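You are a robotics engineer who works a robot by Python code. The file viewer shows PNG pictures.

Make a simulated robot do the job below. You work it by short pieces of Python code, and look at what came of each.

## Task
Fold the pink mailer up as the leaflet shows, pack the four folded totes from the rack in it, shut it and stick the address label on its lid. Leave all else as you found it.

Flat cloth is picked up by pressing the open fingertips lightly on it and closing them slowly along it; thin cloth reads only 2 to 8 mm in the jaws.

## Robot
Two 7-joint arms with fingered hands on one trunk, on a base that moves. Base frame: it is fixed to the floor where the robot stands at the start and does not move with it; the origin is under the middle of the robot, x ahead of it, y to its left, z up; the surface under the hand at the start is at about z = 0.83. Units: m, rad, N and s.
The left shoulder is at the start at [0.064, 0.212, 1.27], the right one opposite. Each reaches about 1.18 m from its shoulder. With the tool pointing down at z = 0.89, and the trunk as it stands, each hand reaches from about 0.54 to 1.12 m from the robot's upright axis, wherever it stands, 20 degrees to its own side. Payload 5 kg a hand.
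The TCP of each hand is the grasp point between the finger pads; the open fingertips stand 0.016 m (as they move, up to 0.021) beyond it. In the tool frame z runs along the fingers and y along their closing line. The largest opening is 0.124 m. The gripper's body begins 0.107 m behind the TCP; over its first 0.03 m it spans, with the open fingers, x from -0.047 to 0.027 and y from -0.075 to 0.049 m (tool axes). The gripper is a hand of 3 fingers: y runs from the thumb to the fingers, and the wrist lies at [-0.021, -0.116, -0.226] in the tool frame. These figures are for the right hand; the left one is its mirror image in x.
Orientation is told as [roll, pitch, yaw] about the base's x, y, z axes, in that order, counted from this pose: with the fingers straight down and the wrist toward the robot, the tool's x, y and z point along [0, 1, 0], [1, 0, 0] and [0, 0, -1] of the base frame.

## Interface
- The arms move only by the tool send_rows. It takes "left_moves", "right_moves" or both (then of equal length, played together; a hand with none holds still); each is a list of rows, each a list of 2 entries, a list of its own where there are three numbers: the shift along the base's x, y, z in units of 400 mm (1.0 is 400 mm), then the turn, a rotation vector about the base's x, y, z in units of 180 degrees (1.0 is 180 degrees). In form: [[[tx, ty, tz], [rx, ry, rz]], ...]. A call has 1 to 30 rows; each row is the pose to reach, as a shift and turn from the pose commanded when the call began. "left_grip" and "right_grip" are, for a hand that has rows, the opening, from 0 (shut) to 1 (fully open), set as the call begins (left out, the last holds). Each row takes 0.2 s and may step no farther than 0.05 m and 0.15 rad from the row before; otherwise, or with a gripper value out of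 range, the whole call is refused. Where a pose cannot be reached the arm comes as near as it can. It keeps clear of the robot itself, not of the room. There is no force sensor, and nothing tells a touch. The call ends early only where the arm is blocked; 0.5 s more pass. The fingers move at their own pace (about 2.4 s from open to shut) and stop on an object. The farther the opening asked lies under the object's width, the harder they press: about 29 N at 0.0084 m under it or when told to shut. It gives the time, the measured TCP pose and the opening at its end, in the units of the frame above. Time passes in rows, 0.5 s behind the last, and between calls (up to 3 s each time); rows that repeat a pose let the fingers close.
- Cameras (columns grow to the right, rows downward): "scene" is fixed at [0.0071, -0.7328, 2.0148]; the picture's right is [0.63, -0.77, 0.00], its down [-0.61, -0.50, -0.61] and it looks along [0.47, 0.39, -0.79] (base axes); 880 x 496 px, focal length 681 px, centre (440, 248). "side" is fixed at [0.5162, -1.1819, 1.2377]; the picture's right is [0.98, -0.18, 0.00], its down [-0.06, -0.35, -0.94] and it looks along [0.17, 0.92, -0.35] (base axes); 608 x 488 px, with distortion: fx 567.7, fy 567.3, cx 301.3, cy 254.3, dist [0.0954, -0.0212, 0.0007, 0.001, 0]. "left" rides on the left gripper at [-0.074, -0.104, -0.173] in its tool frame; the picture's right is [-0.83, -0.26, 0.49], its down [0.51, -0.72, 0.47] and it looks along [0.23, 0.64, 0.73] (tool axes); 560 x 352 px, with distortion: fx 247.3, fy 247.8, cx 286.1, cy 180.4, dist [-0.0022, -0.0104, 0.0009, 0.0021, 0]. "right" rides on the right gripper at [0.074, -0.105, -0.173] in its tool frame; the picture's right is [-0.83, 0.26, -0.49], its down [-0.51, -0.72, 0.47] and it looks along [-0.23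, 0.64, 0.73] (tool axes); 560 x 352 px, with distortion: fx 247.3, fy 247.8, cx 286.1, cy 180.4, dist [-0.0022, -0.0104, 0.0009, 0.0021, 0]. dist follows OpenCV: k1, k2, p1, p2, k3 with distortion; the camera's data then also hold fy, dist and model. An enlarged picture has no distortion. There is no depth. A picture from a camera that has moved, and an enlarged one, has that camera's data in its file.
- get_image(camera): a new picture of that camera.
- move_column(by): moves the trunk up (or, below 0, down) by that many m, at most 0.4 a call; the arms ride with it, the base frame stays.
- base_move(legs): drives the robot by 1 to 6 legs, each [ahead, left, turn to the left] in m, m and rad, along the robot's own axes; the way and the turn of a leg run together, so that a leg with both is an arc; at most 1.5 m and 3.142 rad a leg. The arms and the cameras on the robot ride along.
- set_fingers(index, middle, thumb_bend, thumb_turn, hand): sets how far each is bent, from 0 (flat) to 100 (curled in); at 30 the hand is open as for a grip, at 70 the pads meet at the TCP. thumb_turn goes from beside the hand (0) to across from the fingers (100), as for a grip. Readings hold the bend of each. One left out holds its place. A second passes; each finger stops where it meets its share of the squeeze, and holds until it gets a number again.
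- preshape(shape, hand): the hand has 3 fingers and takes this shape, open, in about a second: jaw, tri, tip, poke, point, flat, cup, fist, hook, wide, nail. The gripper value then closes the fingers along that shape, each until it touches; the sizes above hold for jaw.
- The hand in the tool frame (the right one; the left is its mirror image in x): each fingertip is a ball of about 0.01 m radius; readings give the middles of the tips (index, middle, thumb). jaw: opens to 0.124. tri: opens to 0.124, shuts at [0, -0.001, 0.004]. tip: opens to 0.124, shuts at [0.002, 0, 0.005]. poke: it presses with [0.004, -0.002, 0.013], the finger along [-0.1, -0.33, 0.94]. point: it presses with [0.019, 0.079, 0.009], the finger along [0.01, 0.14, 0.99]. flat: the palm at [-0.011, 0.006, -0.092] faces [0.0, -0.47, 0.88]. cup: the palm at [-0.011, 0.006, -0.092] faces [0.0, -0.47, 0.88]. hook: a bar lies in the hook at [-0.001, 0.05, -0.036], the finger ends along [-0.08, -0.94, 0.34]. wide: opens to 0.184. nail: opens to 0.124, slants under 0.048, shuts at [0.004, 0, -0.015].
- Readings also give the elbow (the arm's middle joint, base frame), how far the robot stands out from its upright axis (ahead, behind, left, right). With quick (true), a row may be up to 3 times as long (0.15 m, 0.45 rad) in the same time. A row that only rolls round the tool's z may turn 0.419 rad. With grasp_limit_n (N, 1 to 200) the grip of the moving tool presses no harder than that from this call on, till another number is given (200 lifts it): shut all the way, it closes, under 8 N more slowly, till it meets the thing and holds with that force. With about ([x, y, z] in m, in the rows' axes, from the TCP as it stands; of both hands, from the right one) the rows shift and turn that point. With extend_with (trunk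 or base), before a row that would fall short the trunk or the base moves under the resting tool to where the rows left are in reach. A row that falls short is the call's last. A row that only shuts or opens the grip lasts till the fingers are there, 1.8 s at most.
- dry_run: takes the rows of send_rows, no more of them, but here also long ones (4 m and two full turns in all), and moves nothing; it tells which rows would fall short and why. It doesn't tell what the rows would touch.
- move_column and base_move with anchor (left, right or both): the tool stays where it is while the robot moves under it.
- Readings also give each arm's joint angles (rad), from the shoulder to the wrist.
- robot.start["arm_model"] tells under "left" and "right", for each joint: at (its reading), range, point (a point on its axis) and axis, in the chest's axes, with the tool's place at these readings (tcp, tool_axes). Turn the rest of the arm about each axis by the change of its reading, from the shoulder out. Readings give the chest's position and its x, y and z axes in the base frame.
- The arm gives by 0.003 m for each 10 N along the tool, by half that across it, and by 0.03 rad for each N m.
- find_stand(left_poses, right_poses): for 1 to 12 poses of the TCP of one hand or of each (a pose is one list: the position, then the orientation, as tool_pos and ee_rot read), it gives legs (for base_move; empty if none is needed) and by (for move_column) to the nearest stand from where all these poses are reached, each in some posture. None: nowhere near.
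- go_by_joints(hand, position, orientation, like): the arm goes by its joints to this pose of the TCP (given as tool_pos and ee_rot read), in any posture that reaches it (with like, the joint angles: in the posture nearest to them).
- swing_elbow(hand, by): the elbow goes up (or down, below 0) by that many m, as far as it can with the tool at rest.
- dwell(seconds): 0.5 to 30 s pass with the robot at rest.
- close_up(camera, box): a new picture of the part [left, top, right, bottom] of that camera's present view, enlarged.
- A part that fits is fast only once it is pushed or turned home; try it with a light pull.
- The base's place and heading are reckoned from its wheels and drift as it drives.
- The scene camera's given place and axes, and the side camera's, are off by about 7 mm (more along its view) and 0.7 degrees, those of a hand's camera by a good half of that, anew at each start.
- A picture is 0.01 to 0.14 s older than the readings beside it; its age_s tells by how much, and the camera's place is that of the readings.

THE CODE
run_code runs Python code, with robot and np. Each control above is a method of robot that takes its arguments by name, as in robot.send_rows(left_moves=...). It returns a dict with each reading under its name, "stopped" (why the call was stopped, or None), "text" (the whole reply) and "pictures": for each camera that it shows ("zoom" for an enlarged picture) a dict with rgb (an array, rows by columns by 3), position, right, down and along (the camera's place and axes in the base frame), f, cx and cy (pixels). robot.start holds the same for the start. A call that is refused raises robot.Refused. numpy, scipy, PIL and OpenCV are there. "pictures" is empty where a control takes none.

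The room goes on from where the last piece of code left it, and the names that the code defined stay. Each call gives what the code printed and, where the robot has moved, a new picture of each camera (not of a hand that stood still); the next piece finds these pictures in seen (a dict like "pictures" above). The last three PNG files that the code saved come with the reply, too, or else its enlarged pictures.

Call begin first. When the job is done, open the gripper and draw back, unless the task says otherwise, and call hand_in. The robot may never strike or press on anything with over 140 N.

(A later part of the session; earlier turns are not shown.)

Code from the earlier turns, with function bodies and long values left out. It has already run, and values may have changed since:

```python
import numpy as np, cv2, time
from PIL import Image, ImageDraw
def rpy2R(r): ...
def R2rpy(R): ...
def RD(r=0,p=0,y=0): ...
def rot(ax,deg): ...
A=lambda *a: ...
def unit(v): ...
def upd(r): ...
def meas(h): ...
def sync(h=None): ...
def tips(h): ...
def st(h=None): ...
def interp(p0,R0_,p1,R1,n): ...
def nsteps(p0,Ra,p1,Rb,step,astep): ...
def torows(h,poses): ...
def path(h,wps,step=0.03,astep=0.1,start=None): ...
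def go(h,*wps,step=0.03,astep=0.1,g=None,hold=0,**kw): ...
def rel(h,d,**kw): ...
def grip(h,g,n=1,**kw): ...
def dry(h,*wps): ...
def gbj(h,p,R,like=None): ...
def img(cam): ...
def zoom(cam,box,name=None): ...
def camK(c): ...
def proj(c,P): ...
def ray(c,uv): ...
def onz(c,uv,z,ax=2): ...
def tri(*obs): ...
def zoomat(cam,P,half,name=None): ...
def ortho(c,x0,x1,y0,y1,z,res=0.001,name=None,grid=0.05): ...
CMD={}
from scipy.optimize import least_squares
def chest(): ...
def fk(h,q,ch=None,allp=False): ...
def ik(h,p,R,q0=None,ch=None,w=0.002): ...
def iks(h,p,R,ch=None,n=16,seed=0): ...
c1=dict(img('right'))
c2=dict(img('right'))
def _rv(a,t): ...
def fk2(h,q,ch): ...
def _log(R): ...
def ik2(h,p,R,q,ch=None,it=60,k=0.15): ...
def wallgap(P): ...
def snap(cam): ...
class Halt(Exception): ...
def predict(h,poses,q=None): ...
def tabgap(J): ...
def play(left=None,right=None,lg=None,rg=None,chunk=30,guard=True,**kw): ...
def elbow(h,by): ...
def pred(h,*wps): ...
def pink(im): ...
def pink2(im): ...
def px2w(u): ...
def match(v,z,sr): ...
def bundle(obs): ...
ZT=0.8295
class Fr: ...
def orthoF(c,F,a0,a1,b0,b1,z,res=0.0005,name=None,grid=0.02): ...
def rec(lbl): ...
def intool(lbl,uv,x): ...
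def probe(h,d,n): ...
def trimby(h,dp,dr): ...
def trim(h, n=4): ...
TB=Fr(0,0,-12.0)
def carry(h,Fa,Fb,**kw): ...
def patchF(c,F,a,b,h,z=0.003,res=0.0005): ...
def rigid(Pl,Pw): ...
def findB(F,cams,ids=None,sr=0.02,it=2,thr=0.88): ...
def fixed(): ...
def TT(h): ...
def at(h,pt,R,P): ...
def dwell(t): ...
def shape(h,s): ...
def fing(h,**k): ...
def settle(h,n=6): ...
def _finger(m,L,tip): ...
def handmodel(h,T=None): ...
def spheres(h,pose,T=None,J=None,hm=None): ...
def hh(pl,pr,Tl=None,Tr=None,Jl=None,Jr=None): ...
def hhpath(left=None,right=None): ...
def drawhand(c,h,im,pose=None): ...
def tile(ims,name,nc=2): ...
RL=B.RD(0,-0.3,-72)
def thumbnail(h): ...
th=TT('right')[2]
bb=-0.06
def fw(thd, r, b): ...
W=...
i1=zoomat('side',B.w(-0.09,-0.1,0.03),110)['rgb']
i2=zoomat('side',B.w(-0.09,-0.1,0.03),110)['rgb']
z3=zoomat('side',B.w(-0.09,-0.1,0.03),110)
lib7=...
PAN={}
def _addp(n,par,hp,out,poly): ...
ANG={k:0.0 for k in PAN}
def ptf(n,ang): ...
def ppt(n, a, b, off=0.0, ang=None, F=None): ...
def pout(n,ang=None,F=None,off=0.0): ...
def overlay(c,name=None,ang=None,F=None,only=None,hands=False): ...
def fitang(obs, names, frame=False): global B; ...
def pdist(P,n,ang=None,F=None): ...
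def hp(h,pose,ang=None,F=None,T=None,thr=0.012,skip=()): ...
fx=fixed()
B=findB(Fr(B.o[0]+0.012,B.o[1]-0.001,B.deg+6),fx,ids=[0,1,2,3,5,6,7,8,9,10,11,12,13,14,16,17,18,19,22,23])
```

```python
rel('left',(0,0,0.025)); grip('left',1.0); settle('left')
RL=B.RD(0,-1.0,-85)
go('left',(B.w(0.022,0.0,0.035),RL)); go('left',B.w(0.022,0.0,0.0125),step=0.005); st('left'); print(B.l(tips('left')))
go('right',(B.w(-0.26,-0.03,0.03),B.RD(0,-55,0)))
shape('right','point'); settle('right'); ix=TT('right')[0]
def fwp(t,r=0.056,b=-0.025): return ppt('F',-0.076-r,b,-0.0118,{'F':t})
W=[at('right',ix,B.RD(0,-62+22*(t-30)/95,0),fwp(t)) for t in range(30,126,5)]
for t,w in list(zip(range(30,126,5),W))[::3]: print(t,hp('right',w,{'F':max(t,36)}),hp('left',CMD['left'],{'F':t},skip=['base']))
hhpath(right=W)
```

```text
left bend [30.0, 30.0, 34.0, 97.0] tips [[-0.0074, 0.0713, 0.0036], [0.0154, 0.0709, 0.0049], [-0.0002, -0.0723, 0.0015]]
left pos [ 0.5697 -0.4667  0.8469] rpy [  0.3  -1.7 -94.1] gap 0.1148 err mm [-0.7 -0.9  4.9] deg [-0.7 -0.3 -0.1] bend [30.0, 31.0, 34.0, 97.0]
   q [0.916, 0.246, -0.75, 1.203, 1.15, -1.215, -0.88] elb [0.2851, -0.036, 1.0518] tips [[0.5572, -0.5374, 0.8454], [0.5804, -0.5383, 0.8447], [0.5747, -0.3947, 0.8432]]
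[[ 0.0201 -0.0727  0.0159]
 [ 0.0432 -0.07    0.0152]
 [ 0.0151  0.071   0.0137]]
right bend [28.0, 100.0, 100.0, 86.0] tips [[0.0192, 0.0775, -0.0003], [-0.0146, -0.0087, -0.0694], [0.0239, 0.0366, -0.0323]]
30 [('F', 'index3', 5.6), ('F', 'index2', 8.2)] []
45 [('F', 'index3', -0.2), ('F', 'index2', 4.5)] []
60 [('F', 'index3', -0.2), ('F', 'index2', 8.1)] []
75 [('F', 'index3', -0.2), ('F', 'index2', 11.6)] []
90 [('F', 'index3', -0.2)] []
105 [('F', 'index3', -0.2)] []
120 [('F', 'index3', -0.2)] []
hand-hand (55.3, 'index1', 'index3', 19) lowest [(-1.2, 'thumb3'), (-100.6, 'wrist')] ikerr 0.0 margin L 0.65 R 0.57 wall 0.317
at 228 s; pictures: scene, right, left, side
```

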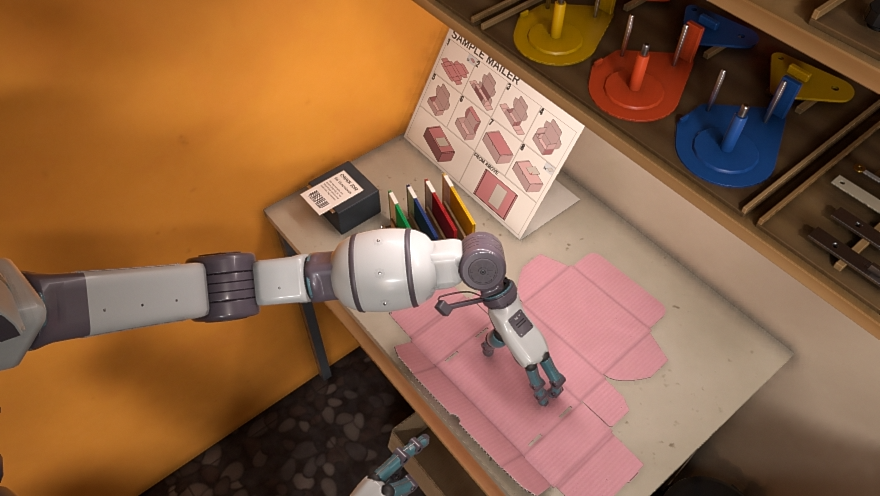

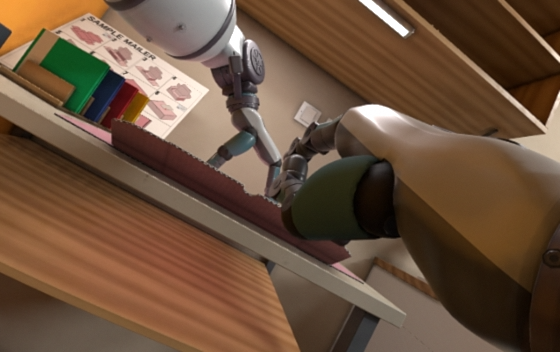

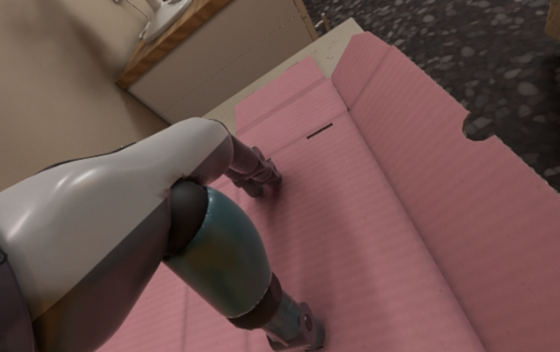

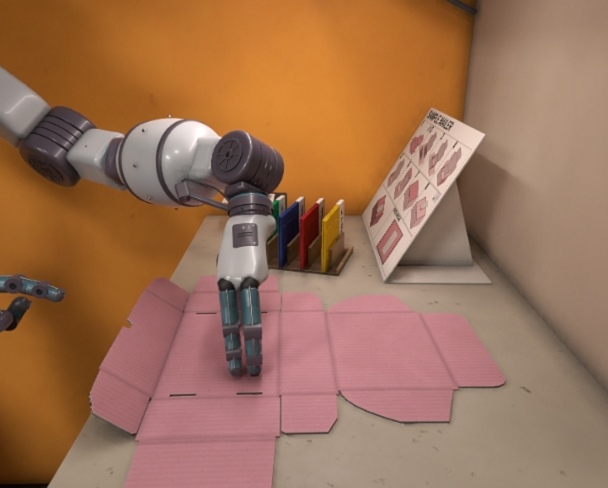

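```python
cs=img('scene'); cr=img('right')
o,D=ray(cs,[(420,0),(878,348)]); n=np.cross(D[0],D[1])
o2,D2=ray(cr,[(402,3),(545,134)])
for d in D2: P=o2+d*((o-o2)@n)/(d@n); print('shelf edge',P,TB.l(P))
cd=img('side')
print('rack',TB.l(onz(cs,[(383,228),(406,276),(482,247)],0.836)),'leaflet',TB.l(onz(cs,[(404,135),(522,238),(580,199)],0.83)))
print('leaflet top',tri((cs,(584,125)),(cd,(486,134))))
print('table edges',TB.l(onz(cs,[(793,355),(672,478),(345,303),(265,210)],ZT)))
lib8=r'''
OBS={'table':((0.488,-0.645,-0.03),(1.12,0.35,0.0)),'rack':((0.62,-0.065,0),(0.86,0.12,0.115)),'leaflet':((0.88,-0.10,0),(1.1,0.3,0.30)),'printer':((0.55,0.09,0),(0.74,0.23,0.07)),'back':((1.10,-1.5,-1),(2,1,2)),'shelf':((0.78,-1.1,0.50),(2,1,2))}
def hobs(h,pose,J=None,thr=0.012,T=None):
    P,r,N=spheres(h,pose,T,J); Q=TB.l(P); out=[]
    for k,(lo,hi) in OBS.items():
        d=np.linalg.norm(np.maximum(0,np.maximum(np.array(lo)-Q,Q-np.array(hi))),axis=1)-r; i=d.argmin()
        if d[i]<thr: out.append((k,N[i],round(float(d[i])*1000,1)))
    return out
def check(h,W,angs=None,every=1,thr=0.01,skip=()):
    o=predict(h,W)
    for i in list(range(0,len(W),every)):
        x=hp(h,W[i],angs[i] if angs else None,thr=thr,skip=skip)+hobs(h,W[i],o[i][3],thr=thr)
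        if x: print(' ',i,x)
    return hhpath(**{h:W})
'''
open('lib8.py','w').write(lib8); exec(lib8)
check('right',W,[{'F':max(t,36)} for t in range(30,126,5)],every=3)
```

```text
shelf edge [ 0.5871 -0.5791  1.4457] [ 0.6947 -0.4444  0.6162]
shelf edge [ 0.4783 -1.1263  1.4318] [ 0.702  -1.0023  0.6023]
rack [[ 0.6661  0.1105  0.0065]
 [ 0.6288 -0.025   0.0065]
 [ 0.8036 -0.0658  0.0065]] leaflet [[ 0.8823  0.3248  0.0005]
 [ 0.892  -0.0981  0.0005]
 [ 1.0738 -0.0968  0.0005]]
leaflet top (array([ 0.9846, -0.3107,  1.0903]), [5.0, 5.0])
table edges [[ 1.1096 -0.6384 -0.    ]
 [ 0.7383 -0.6493 -0.    ]
 [ 0.493   0.0023 -0.    ]
 [ 0.4891  0.3244 -0.    ]]
  0 [('F', 'index3', 5.6), ('F', 'index2', 8.2), ('table', 'index3', 8.8)]
  3 [('F', 'index3', -0.2), ('F', 'index2', 4.5)]
  6 [('F', 'index3', -0.2), ('F', 'index2', 8.1)]
  9 [('F', 'index3', -0.2)]
  12 [('F', 'index3', -0.2)]
  15 [('F', 'index3', -0.2)]
  18 [('F', 'index3', -0.2)]
hand-hand (55.3, 'index1', 'index3', 19) lowest [(-1.2, 'thumb3'), (-100.6, 'wrist')] ikerr 0.0 margin L 0.65 R 0.57 wall 0.317
at 230 s; pictures: none, as the robot has not moved
```

```python
OBS['shelf']=((0.69,-1.1,0.53),(2,1,2)); OBS['leaflet']=((0.88,-0.10,0),(1.1,0.33,0.28))
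go('right',(W[0][0]+B.R@A(-0.03,0,0),W[0][1]),W[0],step=0.01)
go('right',*W[1:19],step=0.008); st('right'); z1=zoomat('side',B.w(-0.07,-0.1,0.03),120)
go('right',*W[17:7:-1],step=0.01); rel('right',B.R@A(-0.03,0,0))
fx=fixed(); B=findB(B,fx,ids=[0,1,2,3,5,6,7,8,9,10,11,12,13,14,16,17,18,19,22,23])
z2=zoomat('side',B.w(-0.07,-0.1,0.03),120)
tile([overlay(z1,ang={'F':120}),overlay(z2,ang={'F':85})],'a.png')
```

```text
right pos [ 0.4265 -0.4854  0.837 ] rpy [  0.3 -42.1  -8.8] gap 0.0 err mm [-0.3  2.4  2.8] deg [ 0.1 -0.9  0.5] bend [27.0, 100.0, 100.0, 86.0]
   q [0.265, 0.618, -0.815, 1.936, -0.833, -0.757, 1.419] elb [-0.1839, -0.7071, 0.9691] tips [[0.487, -0.4757, 0.8913], [0.3719, -0.4922, 0.8826], [0.4355, -0.4628, 0.8856]]
Fr(0.5496,-0.4633,-8.66) u,v [ 0.634  -0.3389] used [1, 2, 3, 5, 6, 7, 8, 10, 12, 17, 19, 22, 23, 1, 2, 3, 5, 6, 8, 9, 10, 11, 12, 13, 14, 16, 17, 18, 19, 22, 23] res [0.5, 0.5, 0.1, 0.0, 0.5, 0.6, 0.5, 0.5, 0.5, 0.0, 0.0, 0.5, 0.5, 1.0, 0.5, 0.4, 0.5, 0.0, 0.0, 2.1, 0.5, 2.1, 0.0, 0.9, 0.5, 1.1, 0.5, 2.2, 0.5, 0.0, 0.7]
at 243 s; pictures: scene, right, side, a.png
```

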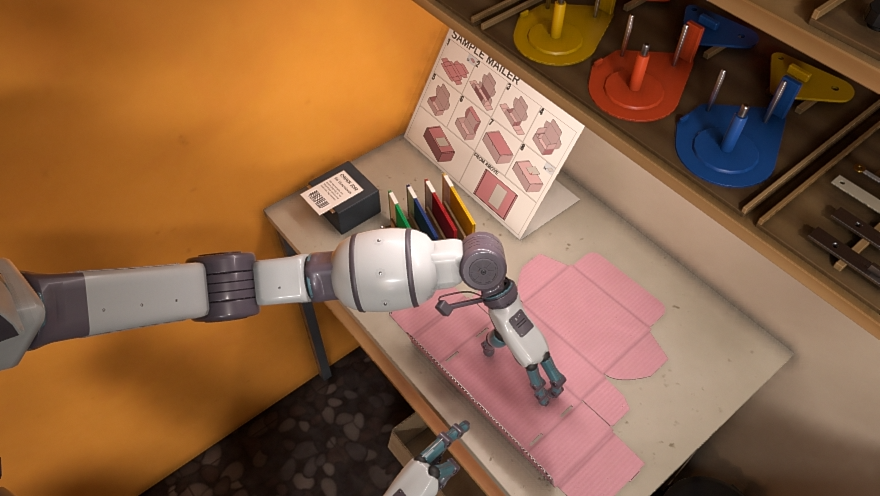

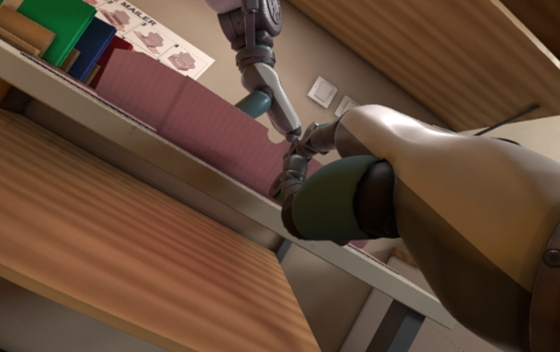

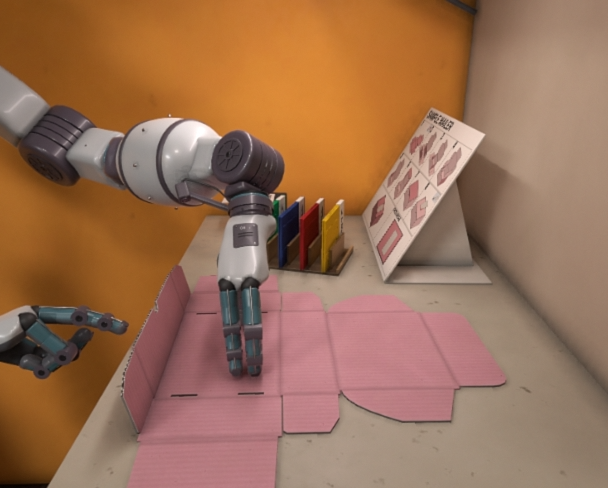

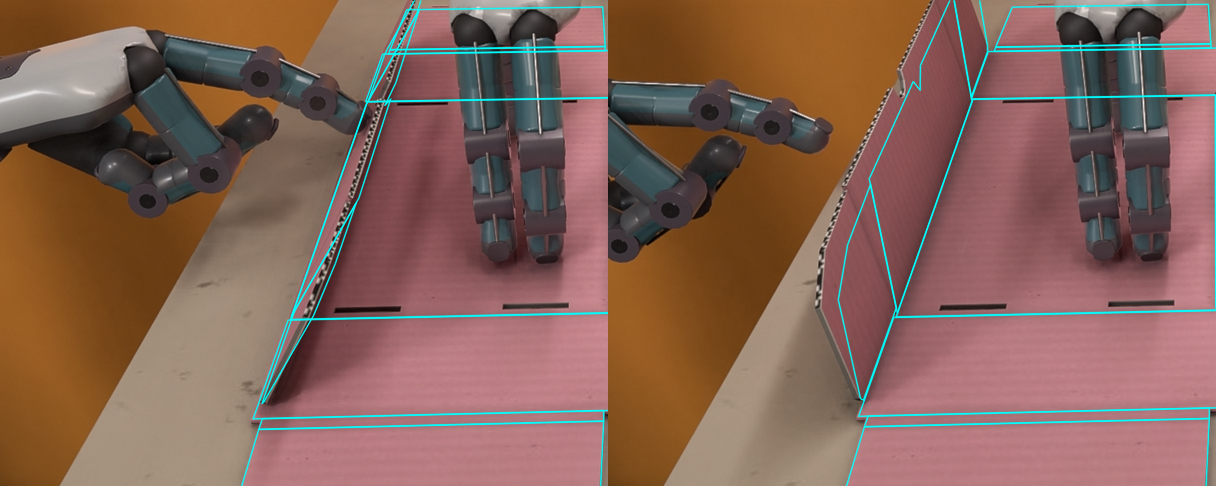

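```python
fitang([(z1,'eFR',-132,-186,(308,305))],['F'])
fitang([(z2,'eFR',-132,-186,(819-608,308)),(z2,'F',-149,-114,(846-608,186))],['F'])
```

```text
{'F': 116.4} Fr(0.5496,-0.4633,-8.66) res mm [3.3]
{'F': 76.3} Fr(0.5496,-0.4633,-8.66) res mm [2.5 1.9]
at 243 s; pictures: none, as the robot has not moved
```

```python
ts=list(range(70,136,5))
W=[at('right',ix,B.RD(0,-45+15*(t-70)/65,0),fwp(t)) for t in ts]
check('right',W,[{'F':max(t,76)} for t in ts],every=4)
go('right',*W,step=0.008); z1=zoomat('side',B.w(-0.07,-0.1,0.03),120)
go('right',*W[::-1],step=0.01); rel('right',B.R@A(-0.03,0,0))
z2=zoomat('side',B.w(-0.07,-0.1,0.03),120)
tile([overlay(z1,ang={'F':131},only=['base']),overlay(z2,ang={'F':90},only=['base','F','eFR'])],'a.png')
```

```text
0 [('F', 'index3', 5.9)]
  4 [('F', 'index3', -0.1)]
  8 [('F', 'index3', -0.3)]
  12 [('F', 'index3', -0.5)]
hand-hand (48.2, 'index1', 'index3', 13) lowest [(-1.9, 'middle3'), (12.1, 'middle2')] ikerr 0.0 margin L 0.64 R 0.51 wall 0.317
at 253 s; pictures: scene, right, side, a.png
```

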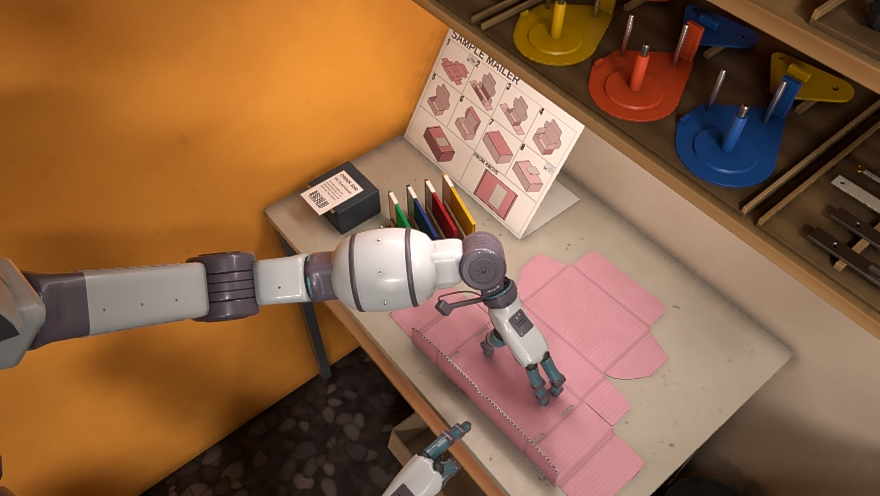

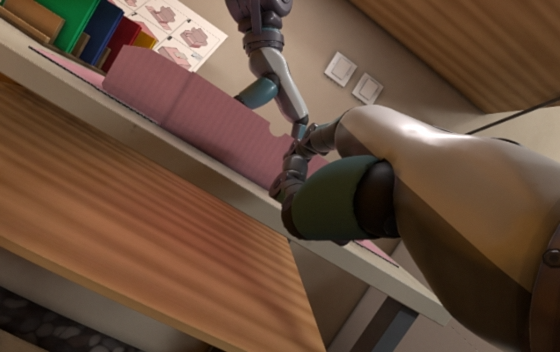

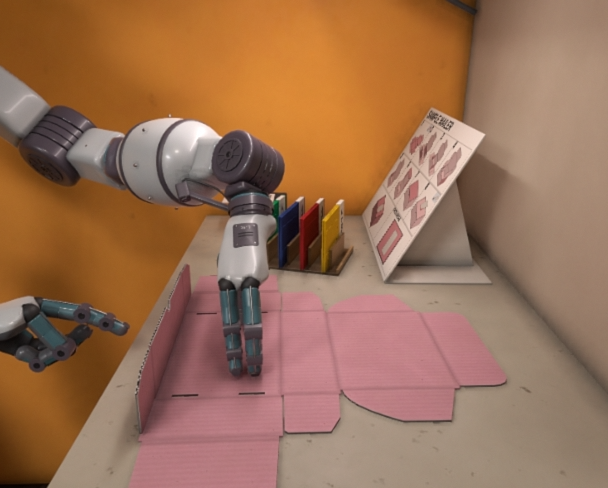

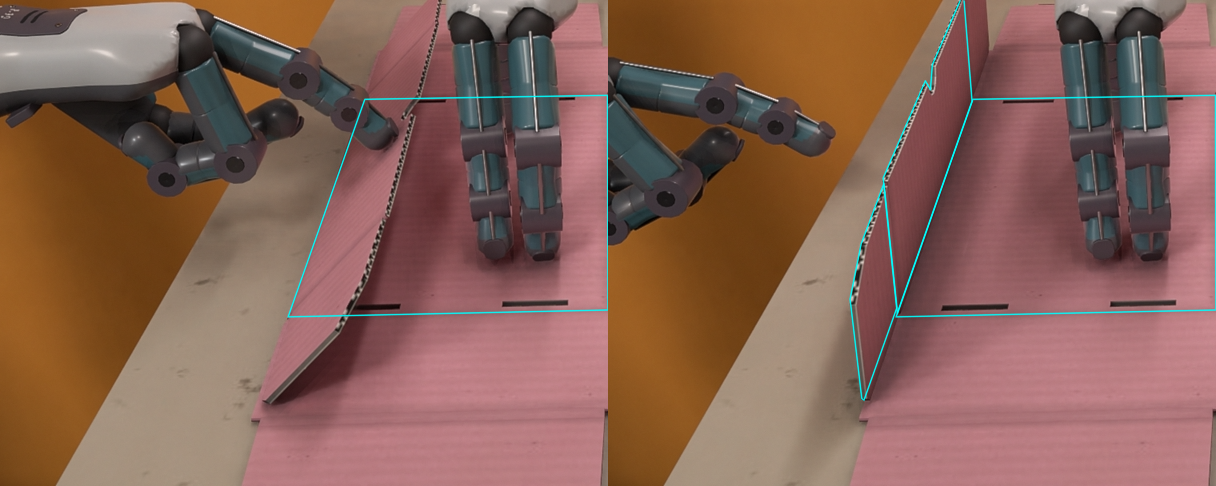

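```python
ANG['F']=90.5
rel('left',(0,0,0.10)); go('left',(B.w(0.0,0.16,0.15),B.RD(0,0,-70)))
go('right',(B.w(-0.19,-0.04,0.11),B.RD(0,-20,0)))
shape('right','jaw'); grip('right',0.45,n=3); settle('right')
go('right',(B.w(-0.076,-0.04,0.12),B.RD(0,0,0))); trim('right',2)
go('right',B.w(-0.076,-0.04,0.05),step=0.012)
grip('right',0.0,n=6,grasp_limit_n=15); st('right')
zoomat('side',B.w(-0.07,-0.04,0.05),100,'a.png');
```

```text
right bend [51.0, 52.0, 52.0, 100.0] tips [[0.0072, 0.0378, 0.0047], [-0.0155, 0.038, 0.0056], [-0.0003, -0.0395, 0.0027]]
trim right [-0.2  0.2 -0.2] [ 0.08 -0.24 -0.16]
right pos [ 0.4678 -0.4912  0.8804] rpy [ 0.2 -0.2 -8.8] gap 0.0 err mm [-0.7  0.2  0.9] deg [ 0.1 -0.   0. ] bend [71.0, 71.0, 68.0, 100.0]
   q [0.682, 0.555, -0.808, 1.89, 0.33, -1.34, 0.764] elb [-0.0208, -0.7238, 1.0211] tips [[0.4735, -0.4829, 0.8752], [0.4704, -0.5072, 0.8752], [0.4544, -0.4894, 0.8778]]
at 272 s; pictures: scene, right, left, side, a.png
```

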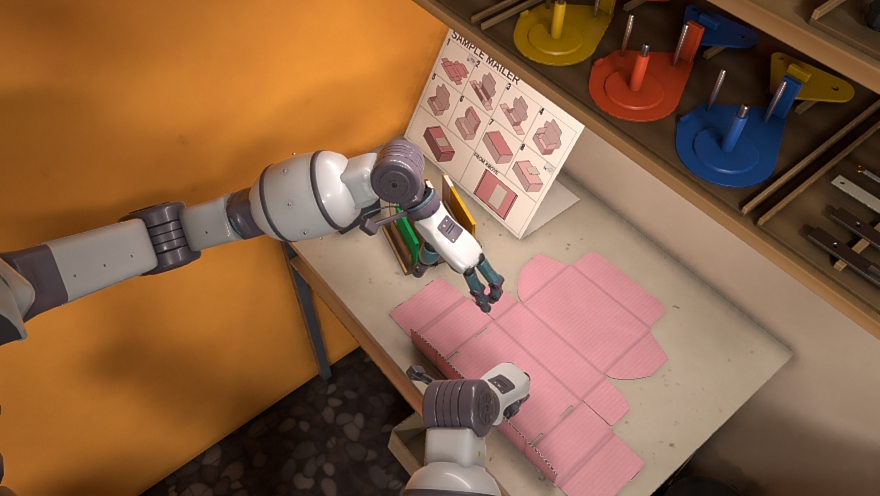

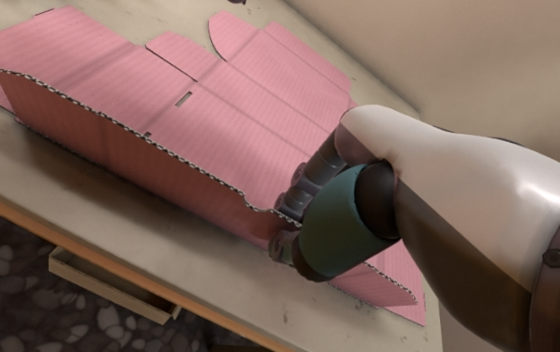

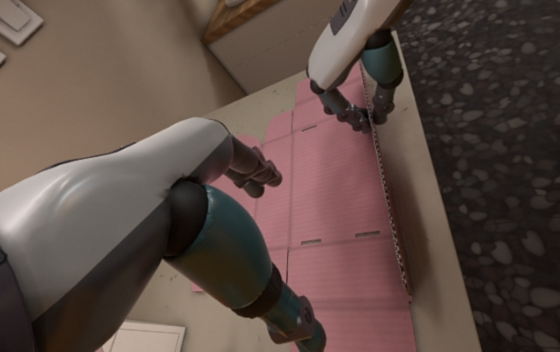

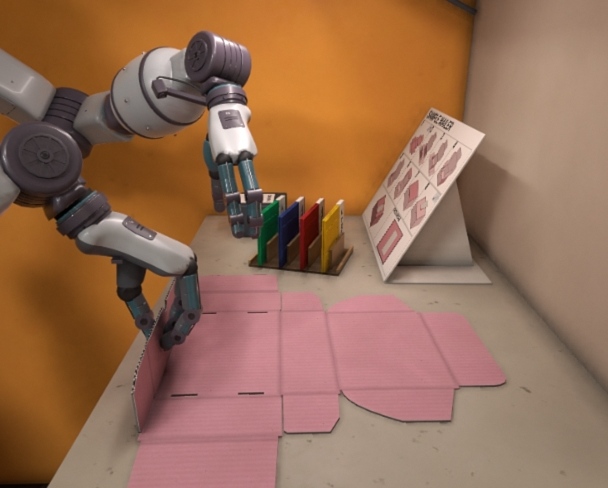

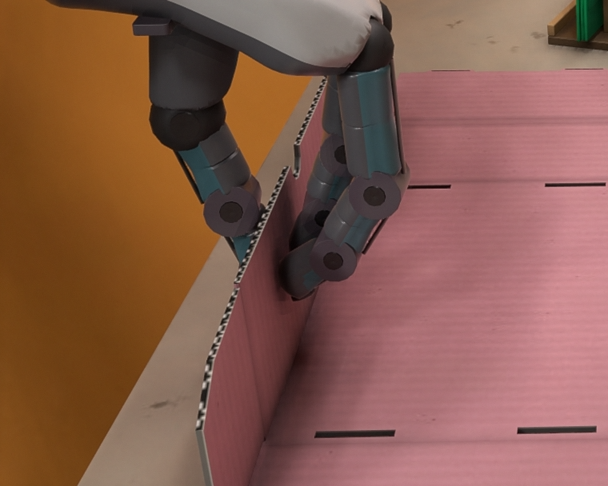

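```python
def TF(u,v,deg): o=TB.w(u,v,0); return Fr(o[0],o[1],deg)
B=findB(B,fixed(),ids=[0,1,2,3,5,6,7,8,9,10,11,12,13,14,16,17,18,19,22,23],sr=0.012)
Bt=TF(0.635,-0.536,-12.5)
rel('right',(0,0,0.001))
carry('right',B,Bt,step=0.012,astep=0.02); st('right')
def fixed(): return [zoom('scene',[400,260,730,496]),zoom('side',[60,200,608,488])]
fx=fixed(); B=findB(Bt,fx,ids=[0,1,2,3,5,6,7,8,9,10,11,12,13,14,16,17,18,19,22,23],sr=0.02)
tile([overlay(fx[0]),overlay(fx[1])],'a.png')
```

```text
Fr(0.5495,-0.4632,-8.54) u,v [ 0.6338 -0.3389] used [0, 2, 5, 6, 7, 8, 10, 11, 12, 13, 16, 17, 19, 22, 23, 0, 2, 3, 5, 6, 8, 9, 10, 11, 12, 13, 14, 16, 17, 18, 19, 22, 23] res [0.0, 0.1, 0.5, 0.5, 0.5, 0.5, 0.5, 0.5, 0.5, 0.0, 0.0, 0.1, 0.5, 0.5, 0.5, 0.5, 0.1, 0.7, 0.6, 0.5, 0.1, 2.1, 0.6, 0.7, 0.1, 1.4, 0.5, 1.1, 0.5, 2.1, 0.8, 0.5, 1.0]
right pos [ 0.4287 -0.6792  0.8815] rpy [  0.1  -0.5 -12.5] gap 0.0 err mm [ 1.8 -0.4  1. ] deg [-0.1 -0.3  0.2] bend [71.0, 71.0, 68.0, 100.0]
   q [0.597, 0.84, -0.658, 1.868, 0.534, -1.147, 0.674] elb [-0.1122, -0.816, 1.0802] tips [[0.4331, -0.6708, 0.8775], [0.4305, -0.6947, 0.8764], [0.4155, -0.6766, 0.8789]]
Fr(0.5069,-0.6475,-6.78) u,v [ 0.6305 -0.528 ] used [0, 5, 6, 7, 8, 9, 10, 11, 13, 16, 17, 18, 22, 23, 0, 5, 6, 7, 9, 11, 16, 18, 22, 23] res [0.4, 0.8, 0.7, 0.8, 0.8, 0.7, 0.9, 0.6, 0.5, 0.6, 0.5, 0.4, 0.3, 0.5, 0.7, 0.3, 0.4, 1.8, 1.7, 0.2, 0.6, 1.6, 0.6, 1.4]
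at 276 s; pictures: scene, right, side, a.png
```

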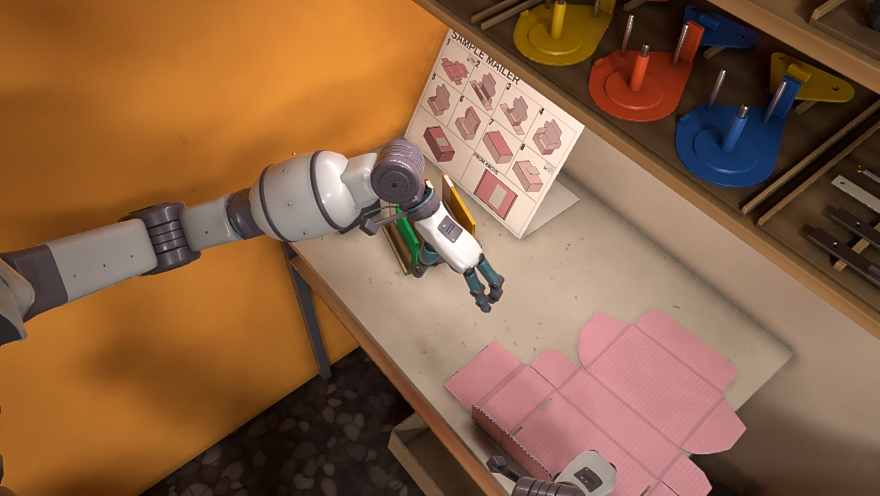

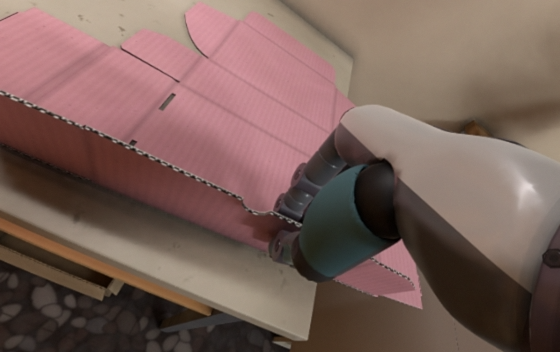

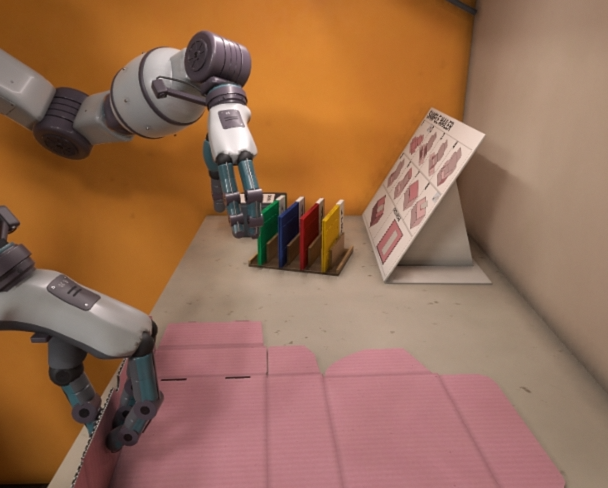

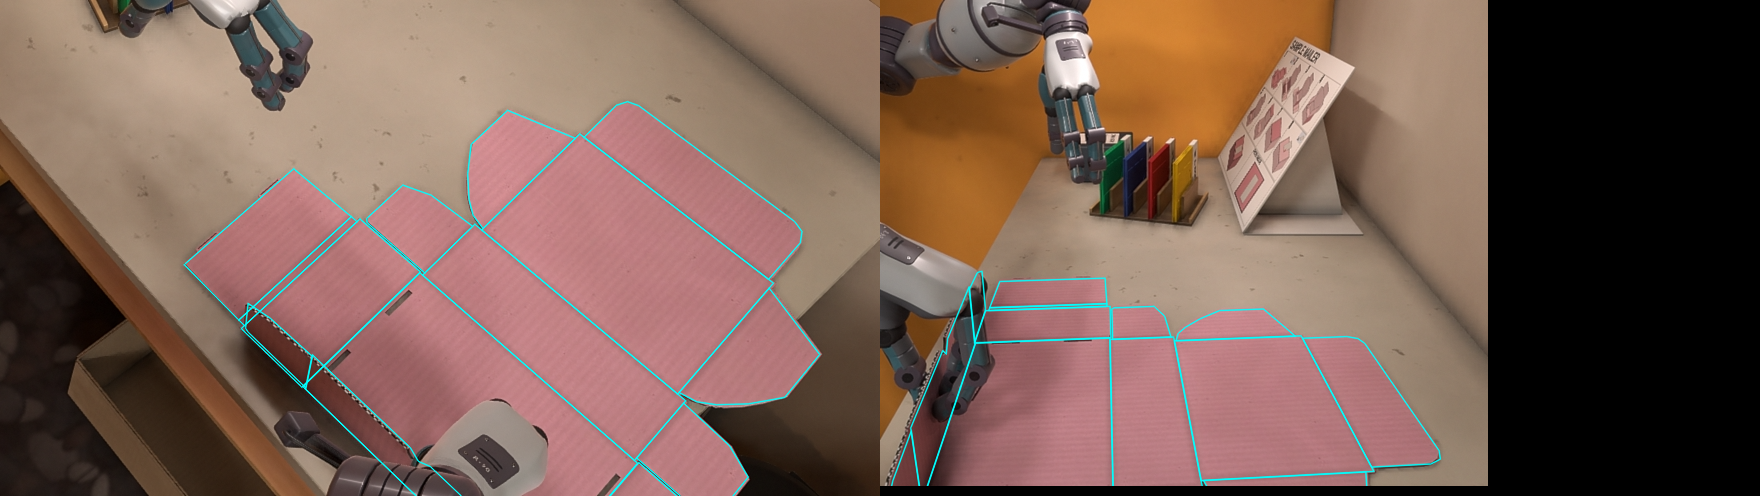

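```python
FLAT=[0,1,2,3,5,6,7,8,9,10,11,12,13,14,16,17,18,19,22,23]
go('right',(CMD['right'][0]+TB.R@A(0,-0.002,0),rot('z',-8)@CMD['right'][1]),astep=0.02)
grip('right',0.4,n=4); 
fx=fixed(); B=findB(Fr(B.o[0]+0.004,B.o[1]-0.012,B.deg-7),fx,ids=FLAT,sr=0.02)
print(TB.l(B.w([[0.08,-0.114,0],[0.145,-0.114,0],[0.29,-0.106,0]])))
orthoF(fx[0],B,-0.1,0.4,-0.3,0.1,0.001,0.0007,'a.png',grid=0.04);
```

```text
Fr(0.5099,-0.6612,-15.33) u,v [ 0.6362 -0.5408] used [0, 5, 6, 7, 8, 9, 11, 13, 16, 17, 18, 22, 23, 0, 5, 7, 9, 11, 13, 16, 18, 22] res [0.1, 0.8, 0.7, 0.4, 0.8, 0.3, 0.3, 0.4, 0.4, 0.5, 0.2, 0.8, 0.8, 0.1, 0.4, 1.8, 1.7, 0.3, 0.4, 0.4, 1.5, 0.2]
[[ 0.7095 -0.6592  0.    ]
 [ 0.7744 -0.663   0.    ]
 [ 0.9196 -0.6634  0.    ]]
at 280 s; pictures: scene, right, side, a.png
```

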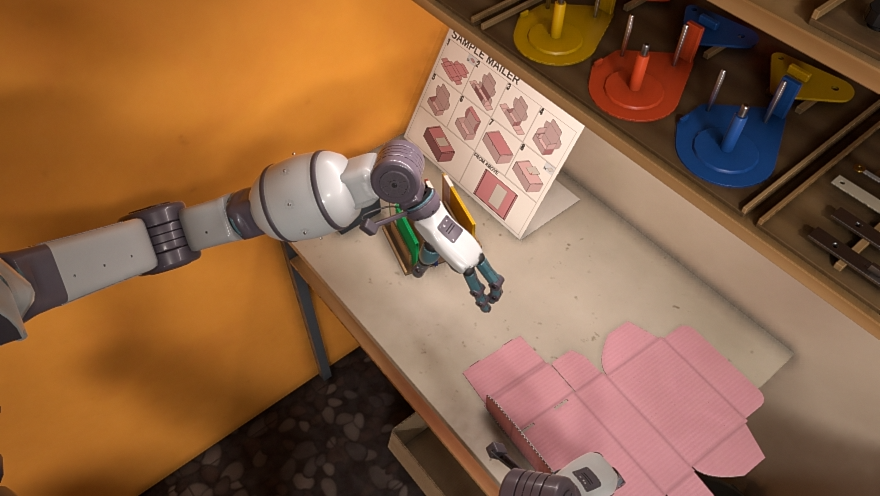

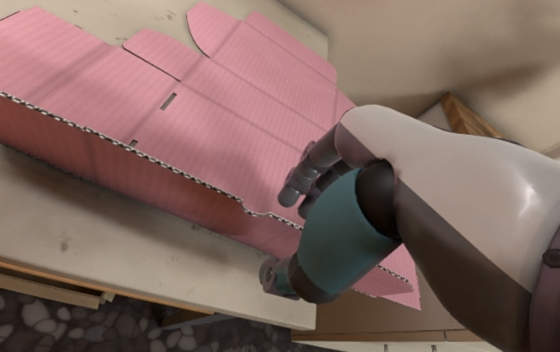

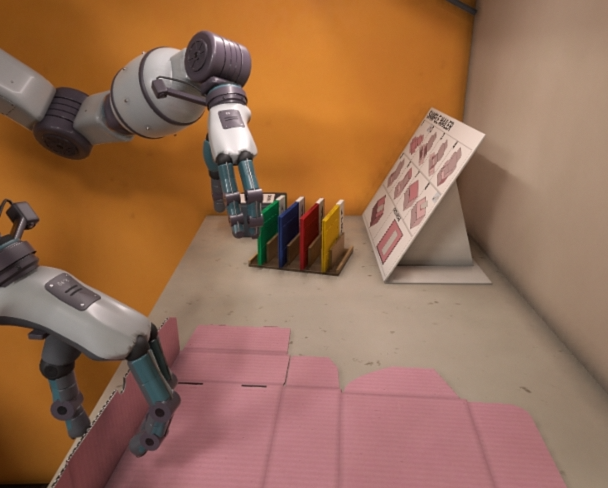

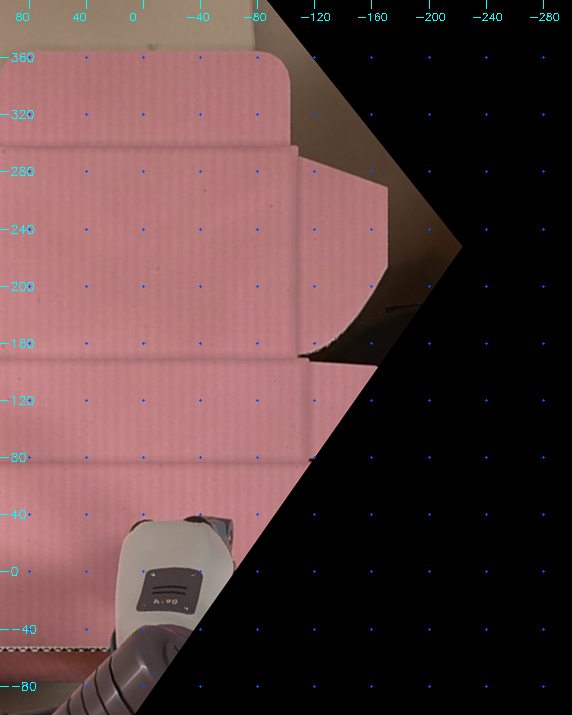

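```python
go('right',CMD['right'][0]+A(0,0,0.08))
go('right',(B.w(-0.02,-0.24,0.17),B.RD(0,0,-35))); d1=dict(img('right'))
go('right',(B.w(-0.15,-0.22,0.20),B.RD(0,0,-20))); d2=dict(img('right'))
tile([d1['rgb'],d2['rgb'],c1['rgb'],c2['rgb']],'a.png')
```

```text
at 286 s; pictures: scene, right, side, a.png
```

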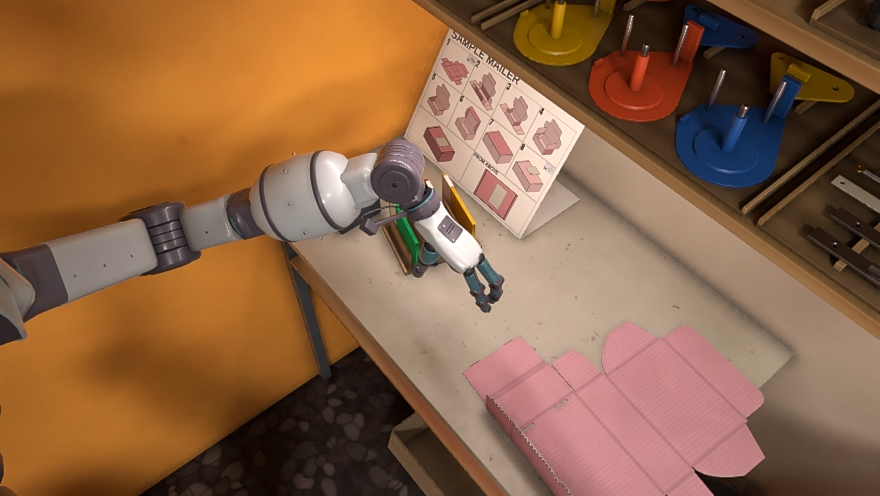

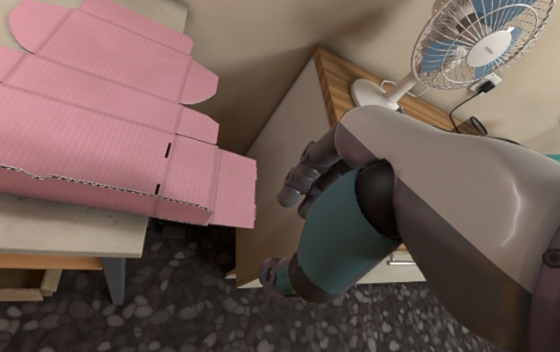

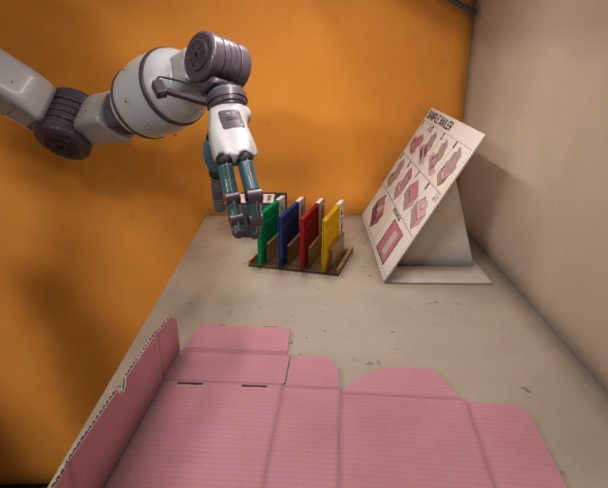

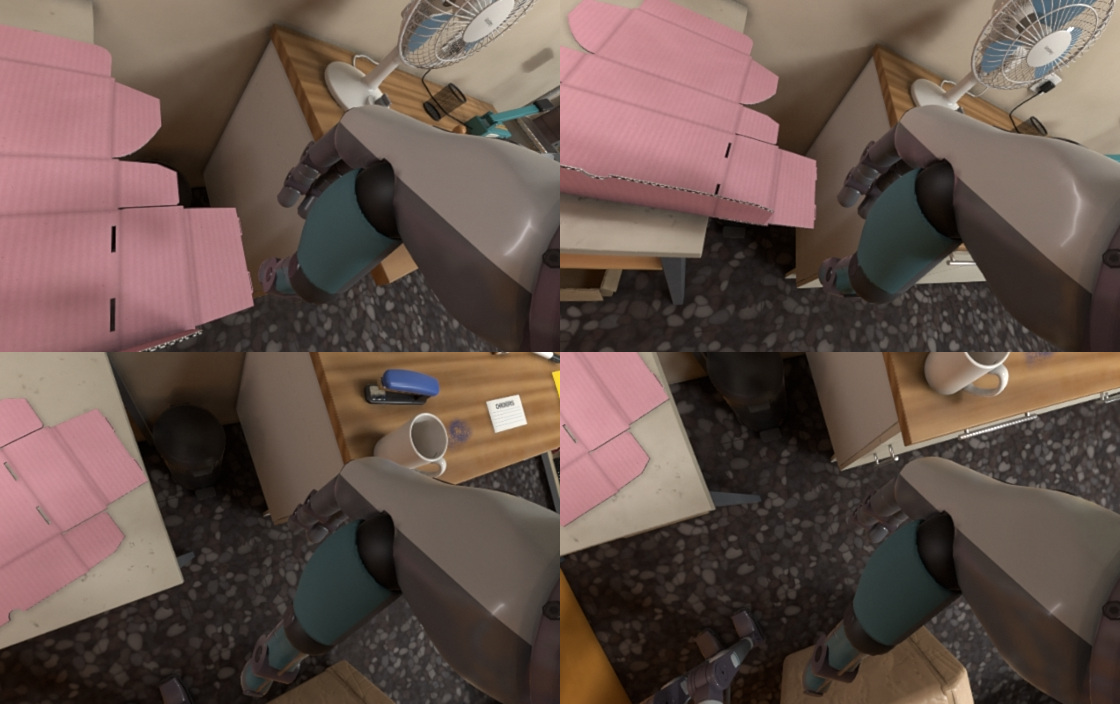

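```python
c1['cam']='right'; c2['cam']='right'
for nm,o in [('back corner',[(d1,(275,27)),(d2,(317,46))]),('front corner',[(d1,(388,274)),(c2,(351,92))]),('mug',[(c1,(428,85)),(c2,(425,-8))]),('fan hub',[(d1,(485,22)),(d2,(490,50))]),('fan left',[(d1,(399,50)),(d2,(411,68))]),('fan base',[(d1,(325,74)),(d2,(351,92))])]:
    P,e=tri(*o); print(nm,TB.l(P),P[2],e)
```

```text
back corner [ 1.1229 -1.0021  0.058 ] 0.8874926763048785 [0.4, 0.4]
front corner [ 0.5189 -1.0059  0.0672] 0.8967478415706064 [7.7, 7.7]
mug [ 0.6117 -1.1047  0.1437] 0.973218540326714 [3.8, 3.8]
fan hub [ 0.863  -1.207   0.3306] 1.1600683051499492 [1.9, 1.9]
fan left [ 0.8815 -1.1063  0.2205] 1.0500349500725532 [1.3, 1.3]
fan base [ 1.0381 -1.1542  0.0226] 0.8521434849670485 [5.4, 5.4]
at 286 s; pictures: none, as the robot has not moved
```

```python
OBS['counter']=((0.50,-2,-0.83),(1.13,-0.995,0.07)); OBS['mug']=((0.55,-1.17,0.06),(0.67,-1.05,0.15)); OBS['fan']=((0.80,-1.4,0.06),(1.1,-1.06,0.5))
RL=B.RD(0,-1.0,-80)
PL=path('left',[(B.w(0.015,0.02,0.14),B.RD(0,0,-75)),(B.w(0.015,-0.005,0.035),RL),B.w(0.015,-0.005,0.0135)])
check('left',PL,every=4)
play(left=PL[:-1]); go('left',PL[-1],step=0.005); st('left')
thumbnail('right'); th=TT('right')[2]
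```

```text
16 [('base', 'thumb3', -3.4), ('base', 'middle3', -3.4), ('base', 'index3', -2.4), ('table', 'thumb3', -0.4)]
hand-hand (198.7, 'index1', 'index2', 12) lowest [(-0.4, 'thumb3'), (184.5, 'index3')] ikerr 0.0 margin L 0.30 R 0.43 wall 0.191
left pos [ 0.5215 -0.6684  0.8463] rpy [  0.5  -1.7 -95.2] gap 0.1227 err mm [-1.6  1.6  3.3] deg [-0.7 -0.5  0.1] bend [30.0, 30.0, 30.0, 97.0]
   q [1.133, -0.03, -1.098, 0.864, 1.271, -0.977, -0.777] elb [0.3066, -0.1857, 1.1196] tips [[0.5077, -0.7388, 0.8447], [0.5306, -0.7405, 0.844], [0.5289, -0.5969, 0.8421]]
right bend [31.0, 93.0, 33.0, 97.0] tips [[-0.0006, 0.0675, 0.0038], [-0.0126, -0.0053, -0.0575], [0.0003, -0.0723, 0.002]]
right bend [65.0, 93.0, 47.0, 100.0] tips [[0.0042, 0.0321, -0.014], [-0.0126, -0.0053, -0.0575], [0.0029, -0.0332, -0.0161]]
right bend [98.0, 100.0, 46.0, 98.0] tips [[0.008, -0.0092, -0.0669], [-0.0139, -0.0088, -0.0706], [0.0029, -0.0332, -0.0161]]
at 302 s; pictures: scene, right, left, side
```

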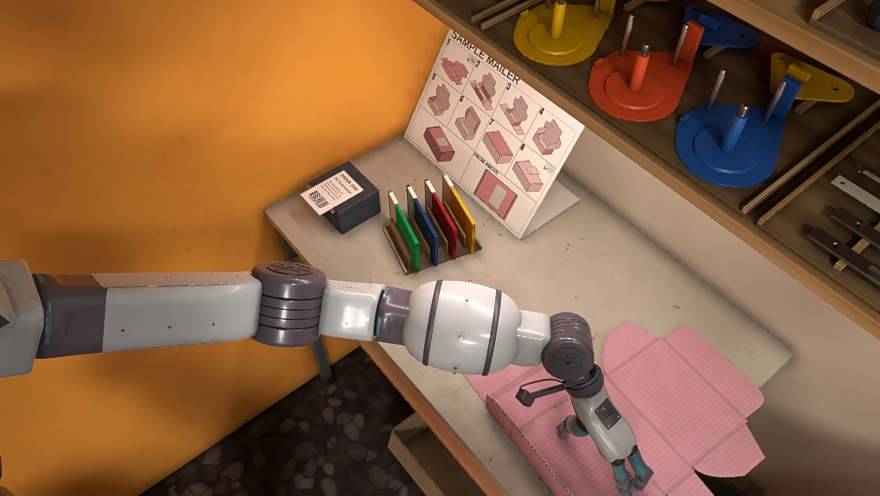

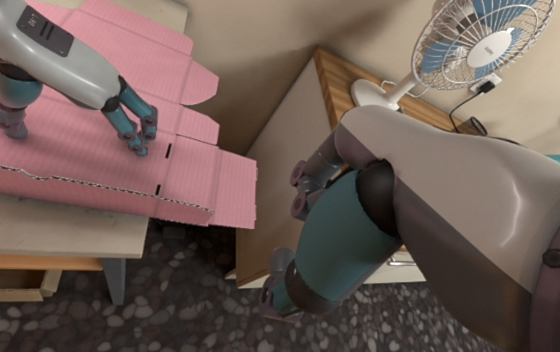

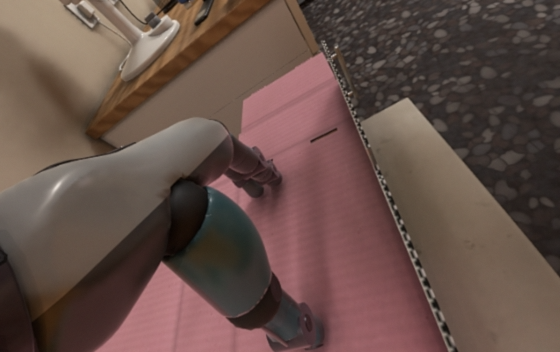

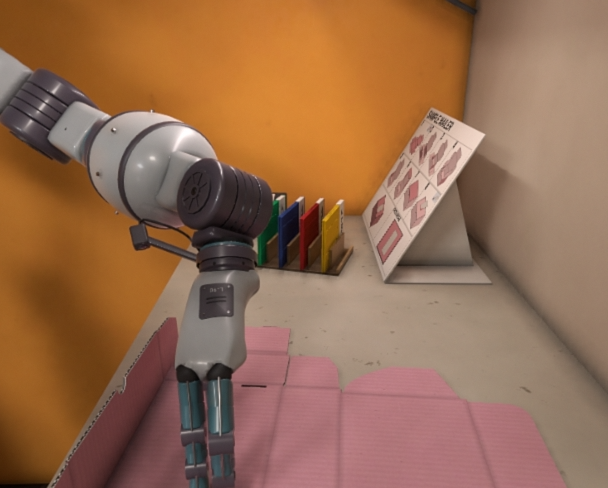

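```python
def Rb(deg): return B.R@rot('y',deg)@B.R.T
def lidpose(psi):
    p=np.radians(psi); b=-0.098+0.009*np.clip((psi-4)/6,0,1); r=0.243-0.004*np.clip(psi/30,0,1)
    rho=np.clip(psi*0.95,0,72)
    return at('right',th,Rb(-rho)@B.RD(0,-35,78),B.w(0.076+r*np.cos(p),b,0.0015+r*np.sin(p)))
def lidang(psi):
    c=max(0,psi+2.8); t2=min(28,c*0.55); return {'K':c-t2*0.7,'lid':t2}
ps=[-3.6,0,4,8,12,16,20,26,32,38,44,50,56,62,68,74,80,86]
W=[lidpose(p) for p in ps]
R0_=B.RD(0,-35,78)
pre=[at('right',th,B.RD(0,-20,40),B.w(0.2,-0.2,0.14)),at('right',th,R0_,B.w(0.322,-0.14,0.07)),at('right',th,R0_,B.w(0.322,-0.14,-0.014)),W[0]]
P=path('right',pre,0.03)
full=P+W
check('right',full,[{}]*len(P)+[lidang(p) for p in ps],every=1,thr=0.008)
print(len(P)); pred('right',*pre); pred('right',*full); r=robot.dry_run(right_moves=torows('right',pre+W)); print(r['text'])
print(hp('left',CMD['left'],lidang(86),thr=0.03,skip=['base']), TB.l(B.w(0.322,-0.098+0.01,0)))
```

```text
25 [('tuck', 'thumb3', 3.3), ('table', 'thumb3', 1.6)]
  26 [('tuck', 'thumb3', 3.3), ('table', 'thumb3', 1.6)]
  27 [('tuck', 'thumb3', -0.1), ('table', 'thumb3', 1.7)]
  28 [('tuck', 'thumb3', -0.2)]
  29 [('tuck', 'thumb3', -0.2)]
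  30 [('lid', 'thumb2', 7.4), ('tuck', 'thumb3', -0.3), ('tuck', 'thumb2', 5.9)]
  31 [('lid', 'thumb2', 7.2), ('tuck', 'thumb3', -0.3), ('tuck', 'thumb2', 5.8)]
  32 [('lid', 'thumb2', 7.0), ('tuck', 'thumb3', -0.4), ('tuck', 'thumb2', 5.7)]
  33 [('lid', 'thumb2', 6.8), ('tuck', 'thumb3', -0.4), ('tuck', 'thumb2', 5.6)]
  34 [('lid', 'thumb2', 7.0), ('tuck', 'thumb3', -0.4), ('tuck', 'thumb2', 5.5)]
  35 [('lid', 'thumb2', 7.7), ('tuck', 'thumb3', -0.3), ('tuck', 'thumb2', 5.5)]
  36 [('tuck', 'thumb3', -0.1), ('tuck', 'thumb2', 5.5)]
  37 [('tuck', 'thumb3', 0.2), ('tuck', 'thumb2', 5.6)]
  38 [('tuck', 'thumb3', 0.2), ('tuck', 'thumb2', 5.6)]
  39 [('tuck', 'thumb3', 0.2), ('tuck', 'thumb2', 5.6), ('shelf', 'forearm', -72.8)]
  40 [('tuck', 'thumb3', 0.2), ('tuck', 'thumb2', 5.5)]
  41 [('tuck', 'thumb3', 0.2), ('tuck', 'thumb2', 5.5)]
  42 [('tuck', 'thumb3', 0.2), ('tuck', 'thumb2', 5.3)]
  43 [('tuck', 'thumb3', 0.2), ('tuck', 'thumb2', 4.9), ('tuck', 'middle2', 4.9), ('tuck', 'middle3', 6.4)]
hand-hand (97.2, 'flange', 'index1', 43) lowest [(-1.0, 'middle3'), (-34.5, 'thumb2')] ikerr 1.8073 margin L 0.36 R 0.00 wall 0.463
26
right max err 0.2670 min margin 0.20 min wall 0.982 min table 0.224 q [ 1.2   0.34 -0.39  0.33  1.74 -1.5  -1.77] elb [ 0.172 -0.693  1.174]
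right max err 1.8073 min margin 0.00 min wall 0.616 min table 0.219 q [ 2.97 -0.4  -0.49  0.03  1.61 -1.89 -3.  ] elb [-0.025 -0.274  1.793]
right hand would fall short: row 1, 2, 3, 4, 5, 6, 7, 8, 9, 10, 11, 12, 13, 14, 15, 16, 17 (row 1: the arm is stretched; short by 0.003 m and 0.0 rad; another posture of the arm reaches the last pose; with extend_with the robot looks for a place from which the rows are in reach)
right fingertips at the last pose, as now bent (base frame): [[0.518, -0.764, 1.081], [0.524, -0.772, 1.101], [0.577, -0.771, 1.07]]
[('K', 'middle3', 22.0), ('K', 'middle2', 25.2), ('lid', 'wrist', -4.3), ('lid', 'flange', 21.7), ('tuck', 'wrist', -10.1), ('tuck', 'flange', 22.0), ('wL', 'wrist', -0.4), ('wL', 'flange', 23.6)] [ 0.9526 -0.6473  0.    ]
at 304 s; pictures: scene, right, side
```

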